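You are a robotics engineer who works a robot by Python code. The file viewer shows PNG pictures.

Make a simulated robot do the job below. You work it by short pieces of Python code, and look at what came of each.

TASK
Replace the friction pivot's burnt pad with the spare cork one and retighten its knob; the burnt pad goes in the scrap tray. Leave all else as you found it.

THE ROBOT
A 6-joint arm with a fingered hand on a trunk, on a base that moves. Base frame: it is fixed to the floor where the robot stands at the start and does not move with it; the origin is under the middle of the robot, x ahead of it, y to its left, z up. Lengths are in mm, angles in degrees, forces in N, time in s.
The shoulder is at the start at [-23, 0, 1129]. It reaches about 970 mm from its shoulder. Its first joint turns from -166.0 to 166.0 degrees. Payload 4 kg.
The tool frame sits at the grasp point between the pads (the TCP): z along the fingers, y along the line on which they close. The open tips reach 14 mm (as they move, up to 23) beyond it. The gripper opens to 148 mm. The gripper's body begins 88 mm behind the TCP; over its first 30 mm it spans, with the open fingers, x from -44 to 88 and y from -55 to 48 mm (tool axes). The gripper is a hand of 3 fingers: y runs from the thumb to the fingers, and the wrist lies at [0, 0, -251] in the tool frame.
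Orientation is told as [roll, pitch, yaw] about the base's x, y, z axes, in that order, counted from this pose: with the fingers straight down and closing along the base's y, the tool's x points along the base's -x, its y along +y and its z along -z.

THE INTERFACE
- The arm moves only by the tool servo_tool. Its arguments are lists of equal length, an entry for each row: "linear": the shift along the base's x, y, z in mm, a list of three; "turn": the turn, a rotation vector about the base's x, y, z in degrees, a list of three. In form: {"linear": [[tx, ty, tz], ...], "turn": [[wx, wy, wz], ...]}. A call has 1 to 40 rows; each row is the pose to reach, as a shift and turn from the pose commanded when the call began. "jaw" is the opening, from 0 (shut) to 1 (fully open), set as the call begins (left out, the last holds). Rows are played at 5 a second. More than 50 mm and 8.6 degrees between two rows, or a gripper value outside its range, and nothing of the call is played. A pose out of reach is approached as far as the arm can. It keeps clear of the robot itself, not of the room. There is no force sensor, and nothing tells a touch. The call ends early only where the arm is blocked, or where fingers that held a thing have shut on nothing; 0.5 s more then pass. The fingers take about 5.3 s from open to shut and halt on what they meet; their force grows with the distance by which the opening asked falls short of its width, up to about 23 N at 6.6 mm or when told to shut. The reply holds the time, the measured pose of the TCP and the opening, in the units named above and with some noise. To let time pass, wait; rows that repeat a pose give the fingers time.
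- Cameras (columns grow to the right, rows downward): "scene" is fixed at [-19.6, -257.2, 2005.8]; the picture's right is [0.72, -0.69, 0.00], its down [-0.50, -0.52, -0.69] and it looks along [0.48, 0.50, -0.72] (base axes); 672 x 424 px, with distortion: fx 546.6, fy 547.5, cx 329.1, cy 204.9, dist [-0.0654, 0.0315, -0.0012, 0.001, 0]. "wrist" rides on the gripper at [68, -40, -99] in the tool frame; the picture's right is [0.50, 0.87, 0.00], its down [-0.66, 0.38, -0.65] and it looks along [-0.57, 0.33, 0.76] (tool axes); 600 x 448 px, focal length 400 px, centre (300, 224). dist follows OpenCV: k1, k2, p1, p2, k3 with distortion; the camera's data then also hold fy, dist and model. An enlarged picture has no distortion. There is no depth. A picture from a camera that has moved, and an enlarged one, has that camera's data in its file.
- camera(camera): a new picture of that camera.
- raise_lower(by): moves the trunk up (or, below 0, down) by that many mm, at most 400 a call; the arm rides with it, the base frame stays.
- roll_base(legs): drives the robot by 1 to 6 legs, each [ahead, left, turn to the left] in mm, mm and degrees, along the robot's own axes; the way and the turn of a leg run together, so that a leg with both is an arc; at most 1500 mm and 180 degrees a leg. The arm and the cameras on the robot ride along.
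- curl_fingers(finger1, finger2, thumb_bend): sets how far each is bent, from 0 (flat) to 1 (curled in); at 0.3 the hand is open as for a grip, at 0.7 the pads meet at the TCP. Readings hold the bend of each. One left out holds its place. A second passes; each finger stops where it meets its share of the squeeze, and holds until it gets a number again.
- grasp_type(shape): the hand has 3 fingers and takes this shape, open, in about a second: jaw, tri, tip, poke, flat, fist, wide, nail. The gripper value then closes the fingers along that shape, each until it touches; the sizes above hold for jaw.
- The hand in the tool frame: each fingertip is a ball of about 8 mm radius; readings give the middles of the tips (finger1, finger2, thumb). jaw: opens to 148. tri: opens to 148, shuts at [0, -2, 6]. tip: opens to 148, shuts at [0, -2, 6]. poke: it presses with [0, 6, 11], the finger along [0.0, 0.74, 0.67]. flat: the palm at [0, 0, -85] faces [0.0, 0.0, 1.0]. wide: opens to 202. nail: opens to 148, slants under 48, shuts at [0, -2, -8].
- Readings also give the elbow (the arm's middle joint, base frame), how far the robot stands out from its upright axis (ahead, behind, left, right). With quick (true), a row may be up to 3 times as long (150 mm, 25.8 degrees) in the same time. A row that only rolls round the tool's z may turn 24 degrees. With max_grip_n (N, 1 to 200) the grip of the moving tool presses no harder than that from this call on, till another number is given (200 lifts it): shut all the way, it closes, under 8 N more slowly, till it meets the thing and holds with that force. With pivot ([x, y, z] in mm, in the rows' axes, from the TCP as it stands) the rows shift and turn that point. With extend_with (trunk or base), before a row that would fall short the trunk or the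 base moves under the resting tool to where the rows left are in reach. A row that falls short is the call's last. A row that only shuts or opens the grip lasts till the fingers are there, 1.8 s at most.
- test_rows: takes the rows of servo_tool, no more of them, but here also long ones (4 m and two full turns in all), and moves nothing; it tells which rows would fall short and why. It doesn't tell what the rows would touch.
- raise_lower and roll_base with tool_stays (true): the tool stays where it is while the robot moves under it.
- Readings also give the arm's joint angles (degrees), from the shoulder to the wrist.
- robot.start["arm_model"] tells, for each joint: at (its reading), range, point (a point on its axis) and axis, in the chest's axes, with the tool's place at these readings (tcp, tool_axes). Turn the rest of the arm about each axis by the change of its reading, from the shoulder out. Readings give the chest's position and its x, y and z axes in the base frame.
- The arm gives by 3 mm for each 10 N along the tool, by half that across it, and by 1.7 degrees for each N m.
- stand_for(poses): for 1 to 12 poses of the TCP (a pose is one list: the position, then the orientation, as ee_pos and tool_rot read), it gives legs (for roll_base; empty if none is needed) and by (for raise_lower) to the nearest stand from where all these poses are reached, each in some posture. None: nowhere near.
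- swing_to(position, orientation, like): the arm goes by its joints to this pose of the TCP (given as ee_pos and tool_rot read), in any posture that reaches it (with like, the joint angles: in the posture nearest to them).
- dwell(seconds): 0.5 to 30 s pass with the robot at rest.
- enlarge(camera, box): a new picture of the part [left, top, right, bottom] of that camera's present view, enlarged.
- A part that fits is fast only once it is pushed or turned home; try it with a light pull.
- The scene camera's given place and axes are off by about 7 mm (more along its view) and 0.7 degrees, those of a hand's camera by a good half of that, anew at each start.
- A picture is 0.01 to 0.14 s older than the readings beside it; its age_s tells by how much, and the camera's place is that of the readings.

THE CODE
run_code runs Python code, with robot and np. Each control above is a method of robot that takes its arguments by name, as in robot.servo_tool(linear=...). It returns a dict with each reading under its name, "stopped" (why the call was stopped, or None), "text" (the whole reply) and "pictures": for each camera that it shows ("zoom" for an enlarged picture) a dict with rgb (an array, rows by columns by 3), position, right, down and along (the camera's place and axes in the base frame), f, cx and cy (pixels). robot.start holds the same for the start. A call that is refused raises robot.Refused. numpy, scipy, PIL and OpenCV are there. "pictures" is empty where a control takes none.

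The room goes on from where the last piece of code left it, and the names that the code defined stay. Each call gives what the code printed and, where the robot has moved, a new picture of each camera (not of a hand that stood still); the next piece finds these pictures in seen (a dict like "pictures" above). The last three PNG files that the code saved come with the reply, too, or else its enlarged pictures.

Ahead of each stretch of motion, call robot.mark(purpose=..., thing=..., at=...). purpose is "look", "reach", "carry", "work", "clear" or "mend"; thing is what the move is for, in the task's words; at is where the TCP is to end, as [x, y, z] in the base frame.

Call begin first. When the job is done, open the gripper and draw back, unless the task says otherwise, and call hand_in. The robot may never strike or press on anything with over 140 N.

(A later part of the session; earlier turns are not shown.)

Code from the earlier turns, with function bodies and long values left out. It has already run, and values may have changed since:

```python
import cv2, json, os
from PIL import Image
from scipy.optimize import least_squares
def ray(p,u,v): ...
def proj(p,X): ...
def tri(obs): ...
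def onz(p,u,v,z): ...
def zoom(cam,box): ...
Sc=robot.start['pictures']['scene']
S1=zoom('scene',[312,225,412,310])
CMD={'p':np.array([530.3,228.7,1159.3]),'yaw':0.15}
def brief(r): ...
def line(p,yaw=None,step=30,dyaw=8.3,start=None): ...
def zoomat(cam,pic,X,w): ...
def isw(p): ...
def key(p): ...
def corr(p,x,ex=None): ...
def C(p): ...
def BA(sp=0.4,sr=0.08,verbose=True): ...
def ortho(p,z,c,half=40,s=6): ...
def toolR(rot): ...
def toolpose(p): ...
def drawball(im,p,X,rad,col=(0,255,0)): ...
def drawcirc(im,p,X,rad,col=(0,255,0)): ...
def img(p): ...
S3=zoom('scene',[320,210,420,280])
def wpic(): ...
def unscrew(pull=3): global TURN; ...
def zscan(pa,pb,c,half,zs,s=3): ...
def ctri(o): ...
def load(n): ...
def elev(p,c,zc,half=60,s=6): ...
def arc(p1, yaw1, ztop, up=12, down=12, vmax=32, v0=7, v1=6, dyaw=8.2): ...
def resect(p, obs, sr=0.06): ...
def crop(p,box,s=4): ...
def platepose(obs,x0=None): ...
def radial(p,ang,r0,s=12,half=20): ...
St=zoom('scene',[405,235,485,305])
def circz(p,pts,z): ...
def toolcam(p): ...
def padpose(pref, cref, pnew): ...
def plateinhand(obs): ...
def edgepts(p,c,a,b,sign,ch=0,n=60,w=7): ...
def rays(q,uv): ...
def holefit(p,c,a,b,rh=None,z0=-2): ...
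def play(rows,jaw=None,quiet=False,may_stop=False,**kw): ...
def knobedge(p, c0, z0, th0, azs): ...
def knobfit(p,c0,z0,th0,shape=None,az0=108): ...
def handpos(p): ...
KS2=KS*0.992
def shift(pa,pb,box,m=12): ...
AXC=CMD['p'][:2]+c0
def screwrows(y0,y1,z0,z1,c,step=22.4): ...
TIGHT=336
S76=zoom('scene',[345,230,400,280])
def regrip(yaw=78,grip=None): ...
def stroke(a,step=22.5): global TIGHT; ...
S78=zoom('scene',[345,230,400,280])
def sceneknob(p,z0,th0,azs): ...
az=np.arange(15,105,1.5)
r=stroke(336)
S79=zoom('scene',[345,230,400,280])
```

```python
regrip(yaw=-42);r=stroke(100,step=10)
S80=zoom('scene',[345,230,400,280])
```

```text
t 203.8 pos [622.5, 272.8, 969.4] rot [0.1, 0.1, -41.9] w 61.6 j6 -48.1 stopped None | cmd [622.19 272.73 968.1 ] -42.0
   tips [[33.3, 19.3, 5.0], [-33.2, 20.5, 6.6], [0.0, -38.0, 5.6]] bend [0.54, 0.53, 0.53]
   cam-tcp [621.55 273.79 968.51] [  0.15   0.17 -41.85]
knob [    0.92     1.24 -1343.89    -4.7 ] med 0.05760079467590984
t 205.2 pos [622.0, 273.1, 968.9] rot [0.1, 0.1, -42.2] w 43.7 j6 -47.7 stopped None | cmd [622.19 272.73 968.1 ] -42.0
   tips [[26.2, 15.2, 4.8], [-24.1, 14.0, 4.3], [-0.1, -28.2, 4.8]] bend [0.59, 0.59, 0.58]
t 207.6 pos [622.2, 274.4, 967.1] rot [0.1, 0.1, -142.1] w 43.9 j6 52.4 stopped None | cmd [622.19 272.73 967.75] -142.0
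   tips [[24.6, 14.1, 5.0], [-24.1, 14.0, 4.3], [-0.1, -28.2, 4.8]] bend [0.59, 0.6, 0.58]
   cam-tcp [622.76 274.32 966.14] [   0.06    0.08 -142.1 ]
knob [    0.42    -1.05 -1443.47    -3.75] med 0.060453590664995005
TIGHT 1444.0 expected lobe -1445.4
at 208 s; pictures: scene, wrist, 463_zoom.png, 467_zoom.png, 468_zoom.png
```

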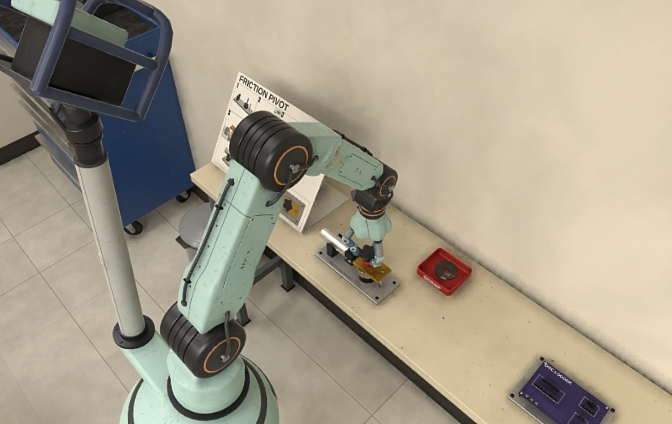

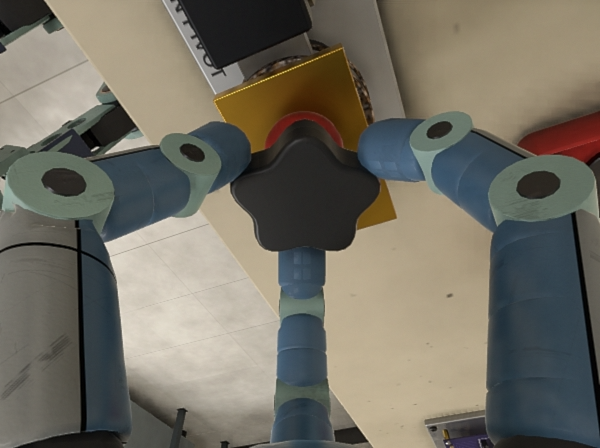

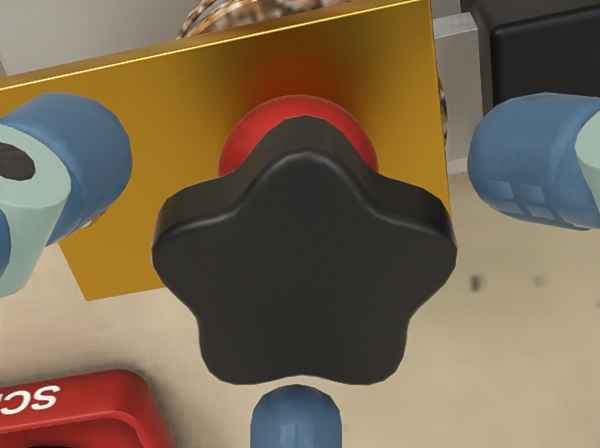

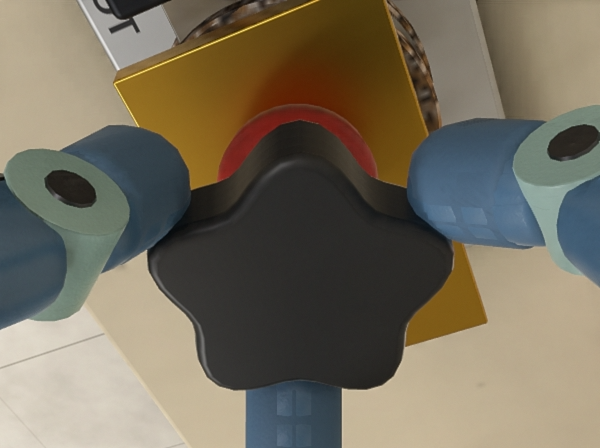

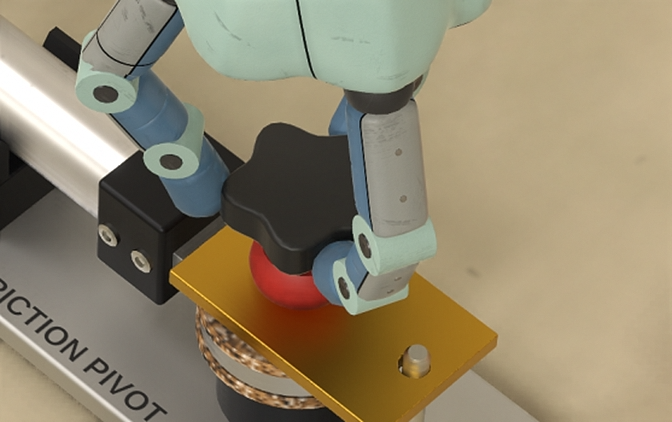

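```python
print(sceneknob(S80,963,-1443.5,np.arange(45,110,1.5)))
last=-1443.47
for i in range(7):
    y0=CMD['yaw'];r=play(line([*AXC,CMD['p'][2]-0.06],y0-15,dyaw=5),may_stop=True,quiet=True);TIGHT+=y0-CMD['yaw']
    p=zoom('wrist',[190,60,420,280]);k=knobfit(p,[0.3,-0.5],-4,last-10,KS2,CMD['yaw']+30)
    print(CMD['yaw'],r['tool_rot'],r['gripper_width'],'knob turned',k[2]-last,'lag',k[2]+TIGHT);last=k[2]
    if r['stopped'] or k[2]+TIGHT>3: break
S81=zoom('scene',[345,230,400,280])
```

```text
scene knob [  962.9  -1443.62    -0.43] 0.05086576859045877
[  962.9  -1443.62    -0.43]
knob [    0.18    -1.31 -1458.43    -3.86] med 0.06434117707231479
-157.0 [0.0, -0.1, -156.9] 43.5 knob turned -14.96197245953067 lag 0.568027540469302
knob [    0.03    -1.16 -1473.25    -3.49] med 0.06947880283591346
-172.0 [0.0, 0.3, -172.1] 43.6 knob turned -14.821887229358026 lag 0.7461403111112759
knob [   -0.6     -1.07 -1487.44    -3.92] med 0.06544937831969477
-187.0 [-0.1, 0.2, 173.1] 43.7 knob turned -14.186516268094465 lag 1.559624043016811
knob [   -0.69    -0.93 -1501.51    -3.6 ] med 0.06739197271691211
-202.0 [0.0, 0.3, 158.6] 43.7 knob turned -14.069066645480234 lag 2.490557397536577
knob [   -0.91    -0.34 -1512.57    -3.9 ] med 0.06256909387865761
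-217.0 [-0.3, 0.3, 143.6] 43.7 knob turned -11.058250253776123 lag 6.432307143760454
at 212 s; pictures: scene, wrist, 477_zoom.png, 479_zoom.png, 480_zoom.png
```

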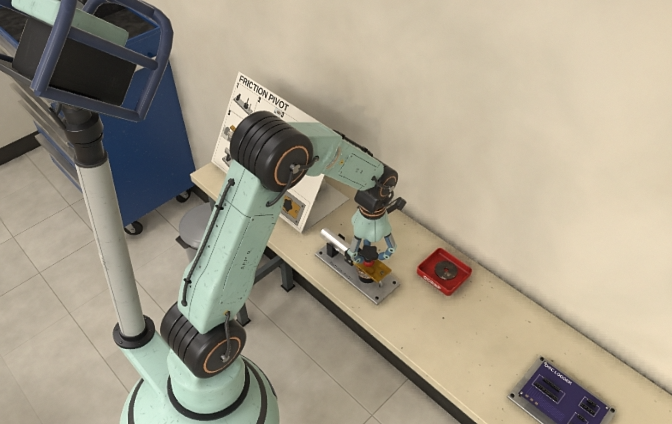

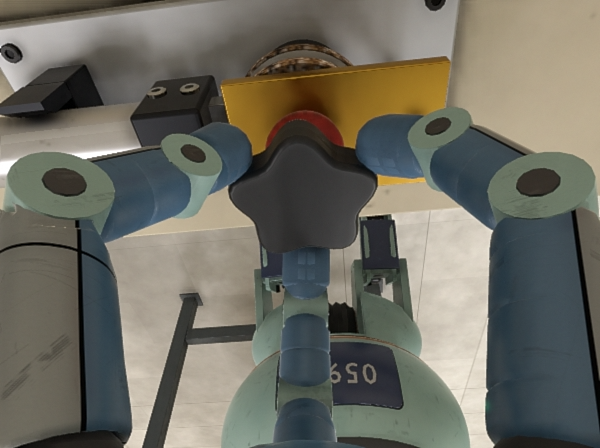

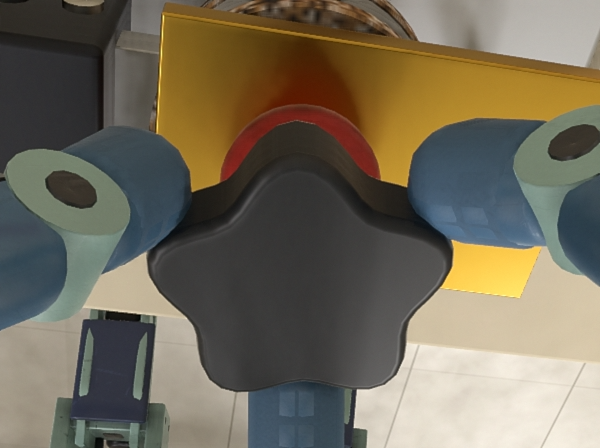

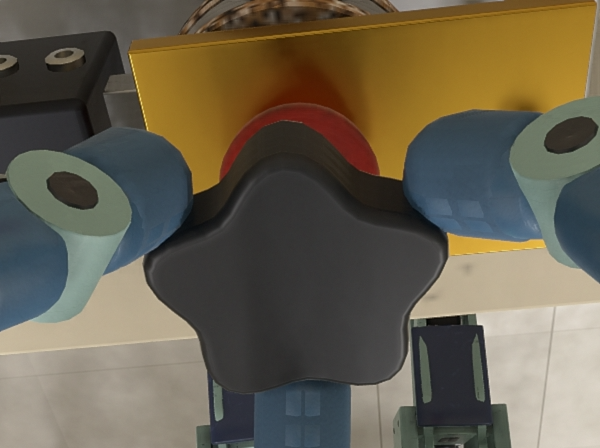

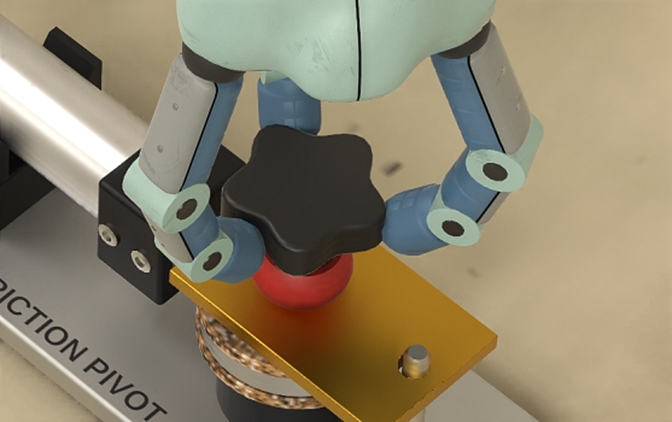

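```python
y0=CMD['yaw'];r=play(line([*AXC,CMD['p'][2]],y0-12,dyaw=4),may_stop=True);TIGHT+=y0-CMD['yaw']
p=zoom('wrist',[190,60,420,280]);k=knobfit(p,[-0.9,-0.3],-4,last-4,KS2,CMD['yaw']+30);wpic()
print('knob turned',k[2]-last,'lag',k[2]+TIGHT);last=k[2]
S82=zoom('scene',[345,230,400,280]);sceneknob(S82,962.6,last,np.arange(-20,25,1.5))
```

```text
t 213.6 pos [622.7, 273.6, 967.5] rot [-0.1, 0.1, 131.6] w 43.6 j6 138.7 stopped None | cmd [622.19 272.73 967.45] -229.0
   tips [[25.1, 14.4, 4.4], [-23.1, 15.4, 4.5], [-0.1, -28.2, 4.8]] bend [0.59, 0.6, 0.58]
knob [   -0.6      0.18 -1519.84    -3.84] med 0.08547912837184768
   cam-tcp [623.72 272.87 966.65] [ -0.15   0.2  131.73]
knob turned -7.273606698963704 lag 11.15870044479675
scene knob [  962.15 -1517.43    -0.1 ] 0.08440276508446942
at 214 s; pictures: scene, wrist, 483_zoom.png, 485_zoom.png
```

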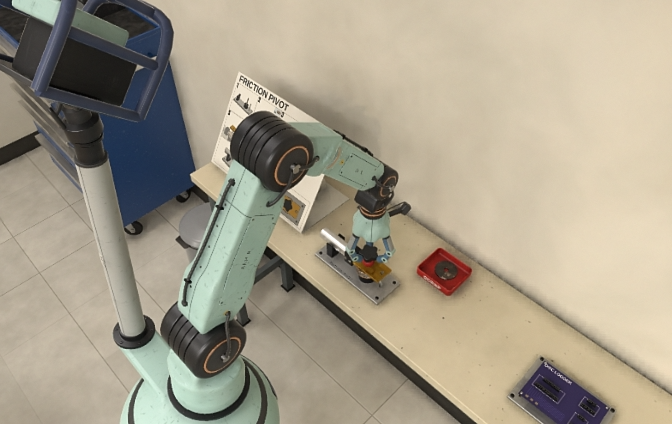

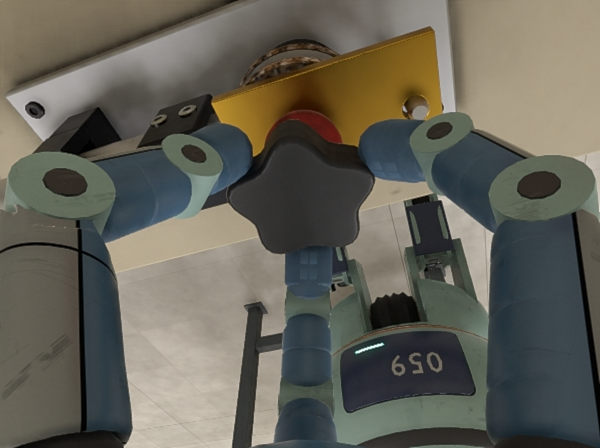

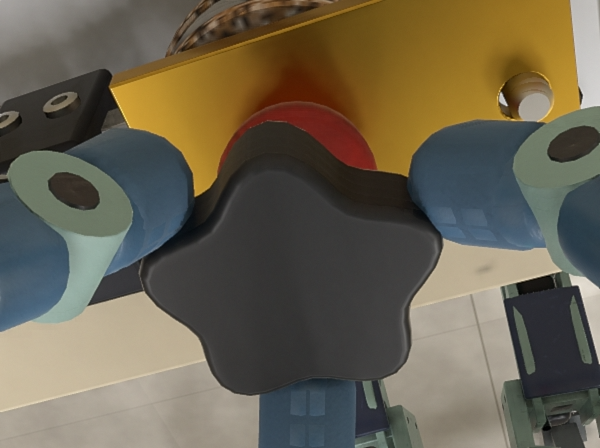

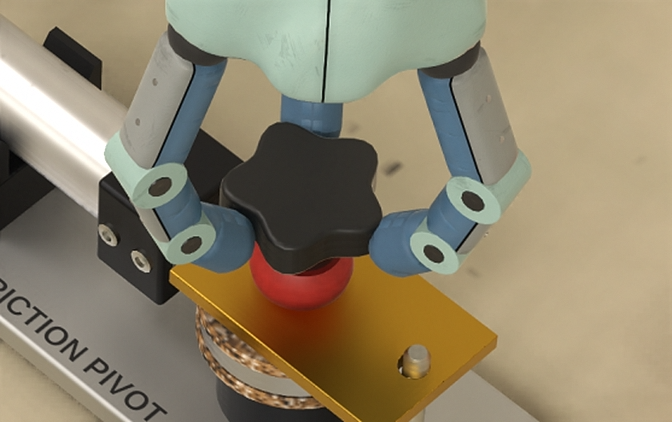

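```python
y0=CMD['yaw'];r=play(line([*AXC,CMD['p'][2]],y0-12,dyaw=4),may_stop=True);TIGHT+=y0-CMD['yaw']
p=zoom('wrist',[190,60,420,280]);k=knobfit(p,[-0.6,0.2],-4,last-4,KS2,CMD['yaw']+30);wpic()
print('knob turned',k[2]-last,'lag',k[2]+TIGHT);last=k[2]
S83=zoom('scene',[345,230,400,280])
```

```text
t 214.6 pos [624.2, 273.0, 967.9] rot [-0.2, 0.0, 120.4] w 43.7 j6 149.9 stopped None | cmd [622.19 272.73 967.45] -241.0
   tips [[25.2, 15.3, 5.4], [-23.1, 15.4, 4.5], [-0.1, -28.2, 4.8]] bend [0.59, 0.6, 0.58]
knob [   -0.39     0.61 -1528.14    -3.83] med 0.07289343689562955
   cam-tcp [623.26 272.96 966.69] [ -0.22   0.05 120.28]
knob turned -8.303448594155952 lag 14.855251850640798
at 215 s; pictures: scene, wrist, 488_zoom.png, 490_zoom.png
```

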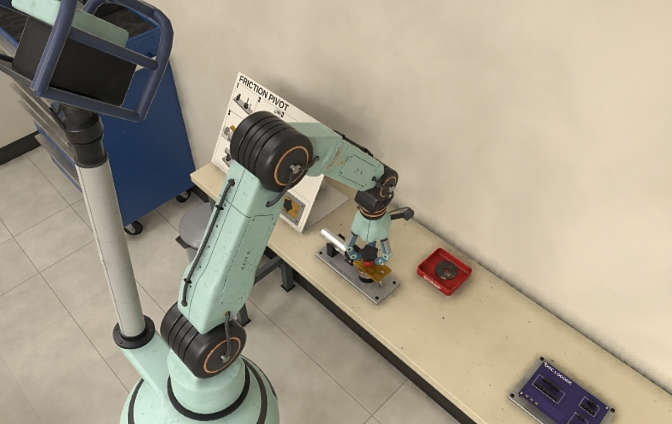

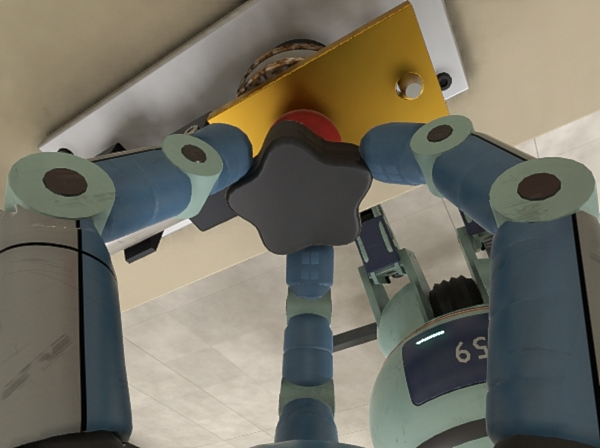

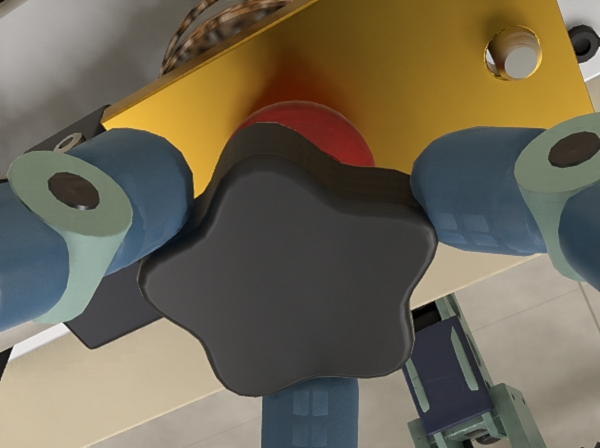

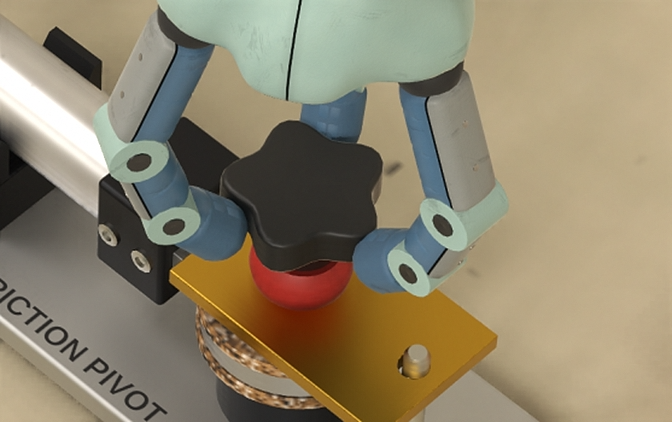

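```python
robot.mark(purpose='clear',thing="friction pivot's knob",at=[560,285,1110])
r=play([[*CMD['p'],CMD['yaw']]],jaw=0.45)
x0,y0,z0=CMD['p'];yw=CMD['yaw']
r=play([[x0,y0,z0+10,yw],[x0,y0,z0+28,yw],[x0-6,y0+1,z0+55,yw],[x0-20,y0+4,z0+85,yw],[x0-38,y0+8,z0+112,yw],[x0-54,y0+11,z0+132,yw],[560,285,1110,yw]],jaw=1.0)
Wf=wpic()
SF=zoom('scene',[312,225,412,310]);sceneknob(SF,962.6,-88,az)
Image.fromarray(np.hstack([img(S1),img(SF)])).save('a.png')
Image.fromarray(np.hstack([img(zoom('scene',[348,240,396,290])),img(zoom('scene',[405,235,485,305]))])).save('b.png')
Sn=robot.camera(camera='scene')['pictures']['scene']
print('placard',shift(Sc,Sn,[236,75,290,105]),'logger',shift(Sc,Sn,[520,360,600,410]),'tray',shift(St,zoom('scene',[405,235,485,305]),[200,235,330,330]))
```

```text
t 215.8 pos [622.5, 272.1, 968.9] rot [-0.2, -0.1, 119.3] w 68.1 j6 150.9 stopped None | cmd [622.19 272.73 967.45] -241.0
   tips [[36.3, 21.1, 4.4], [-34.9, 20.8, 4.6], [-0.6, -41.6, 4.8]] bend [0.52, 0.52, 0.51]
t 217.6 pos [558.5, 286.4, 1108.4] rot [-0.2, -0.1, 119.3] w 147.4 j6 153.2 stopped None | cmd [ 560.  285. 1110.] -241.0
   tips [[70.9, 40.9, 6.9], [-69.9, 41.4, 5.3], [0.3, -81.9, 6.1]] bend [0.3, 0.3, 0.3]
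   cam-tcp [ 557.95  286.45 1106.9 ] [ -0.23   0.12 119.28]
scene knob [962.92 -87.53  -0.45] 0.1211549552458493
placard [-0.    0.01  1.  ] logger [ 0.01 -0.01  1.  ] tray [-4.1   3.89  0.96]
at 218 s; pictures: scene, wrist, a.png, b.png
```

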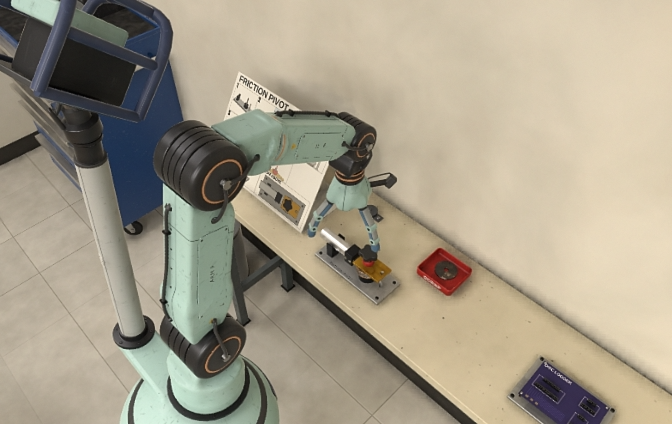

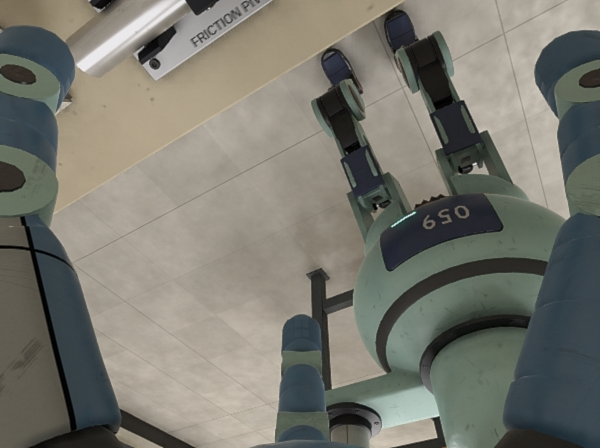

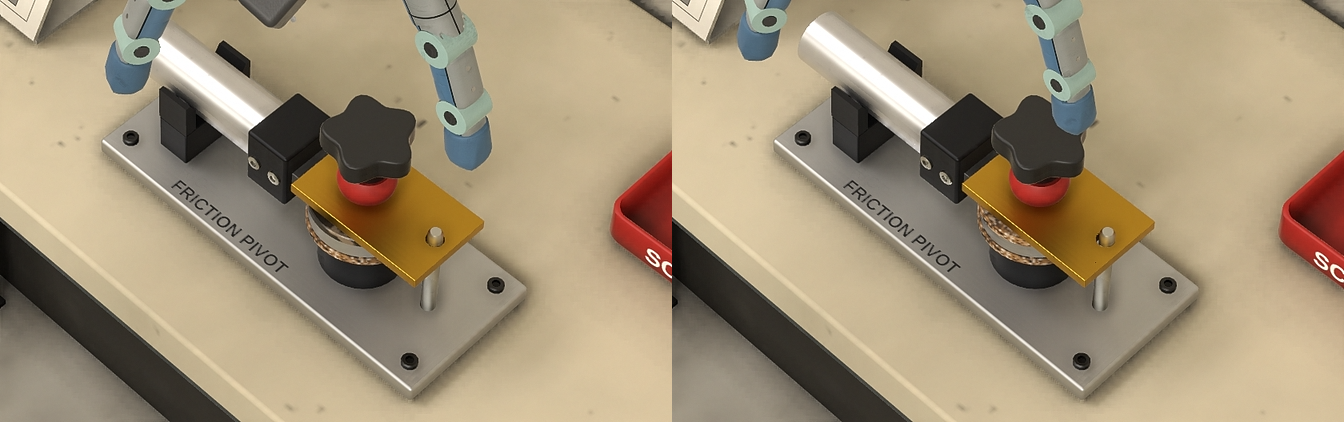

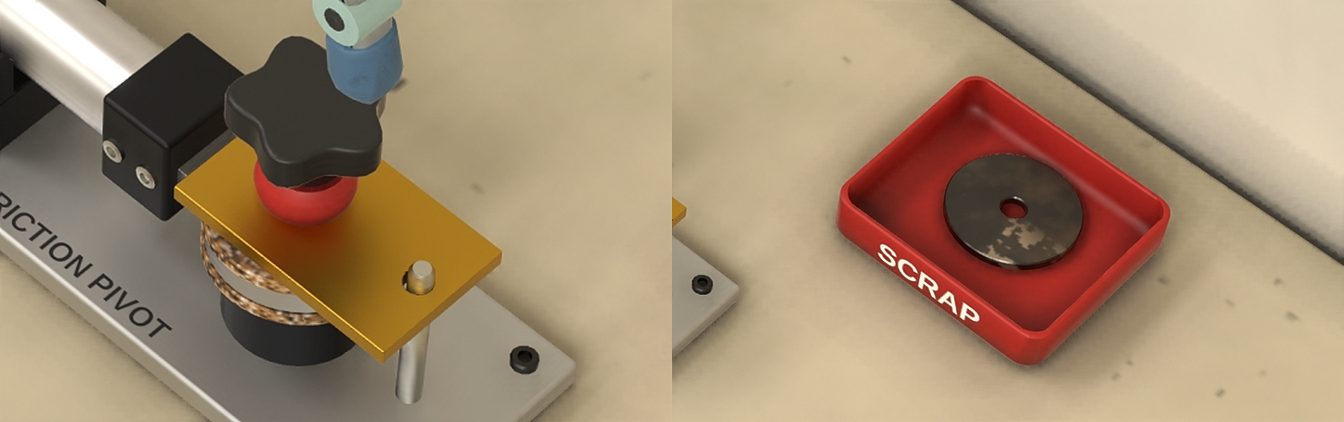

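Request:
hand_in()

```text
Handed in.
```

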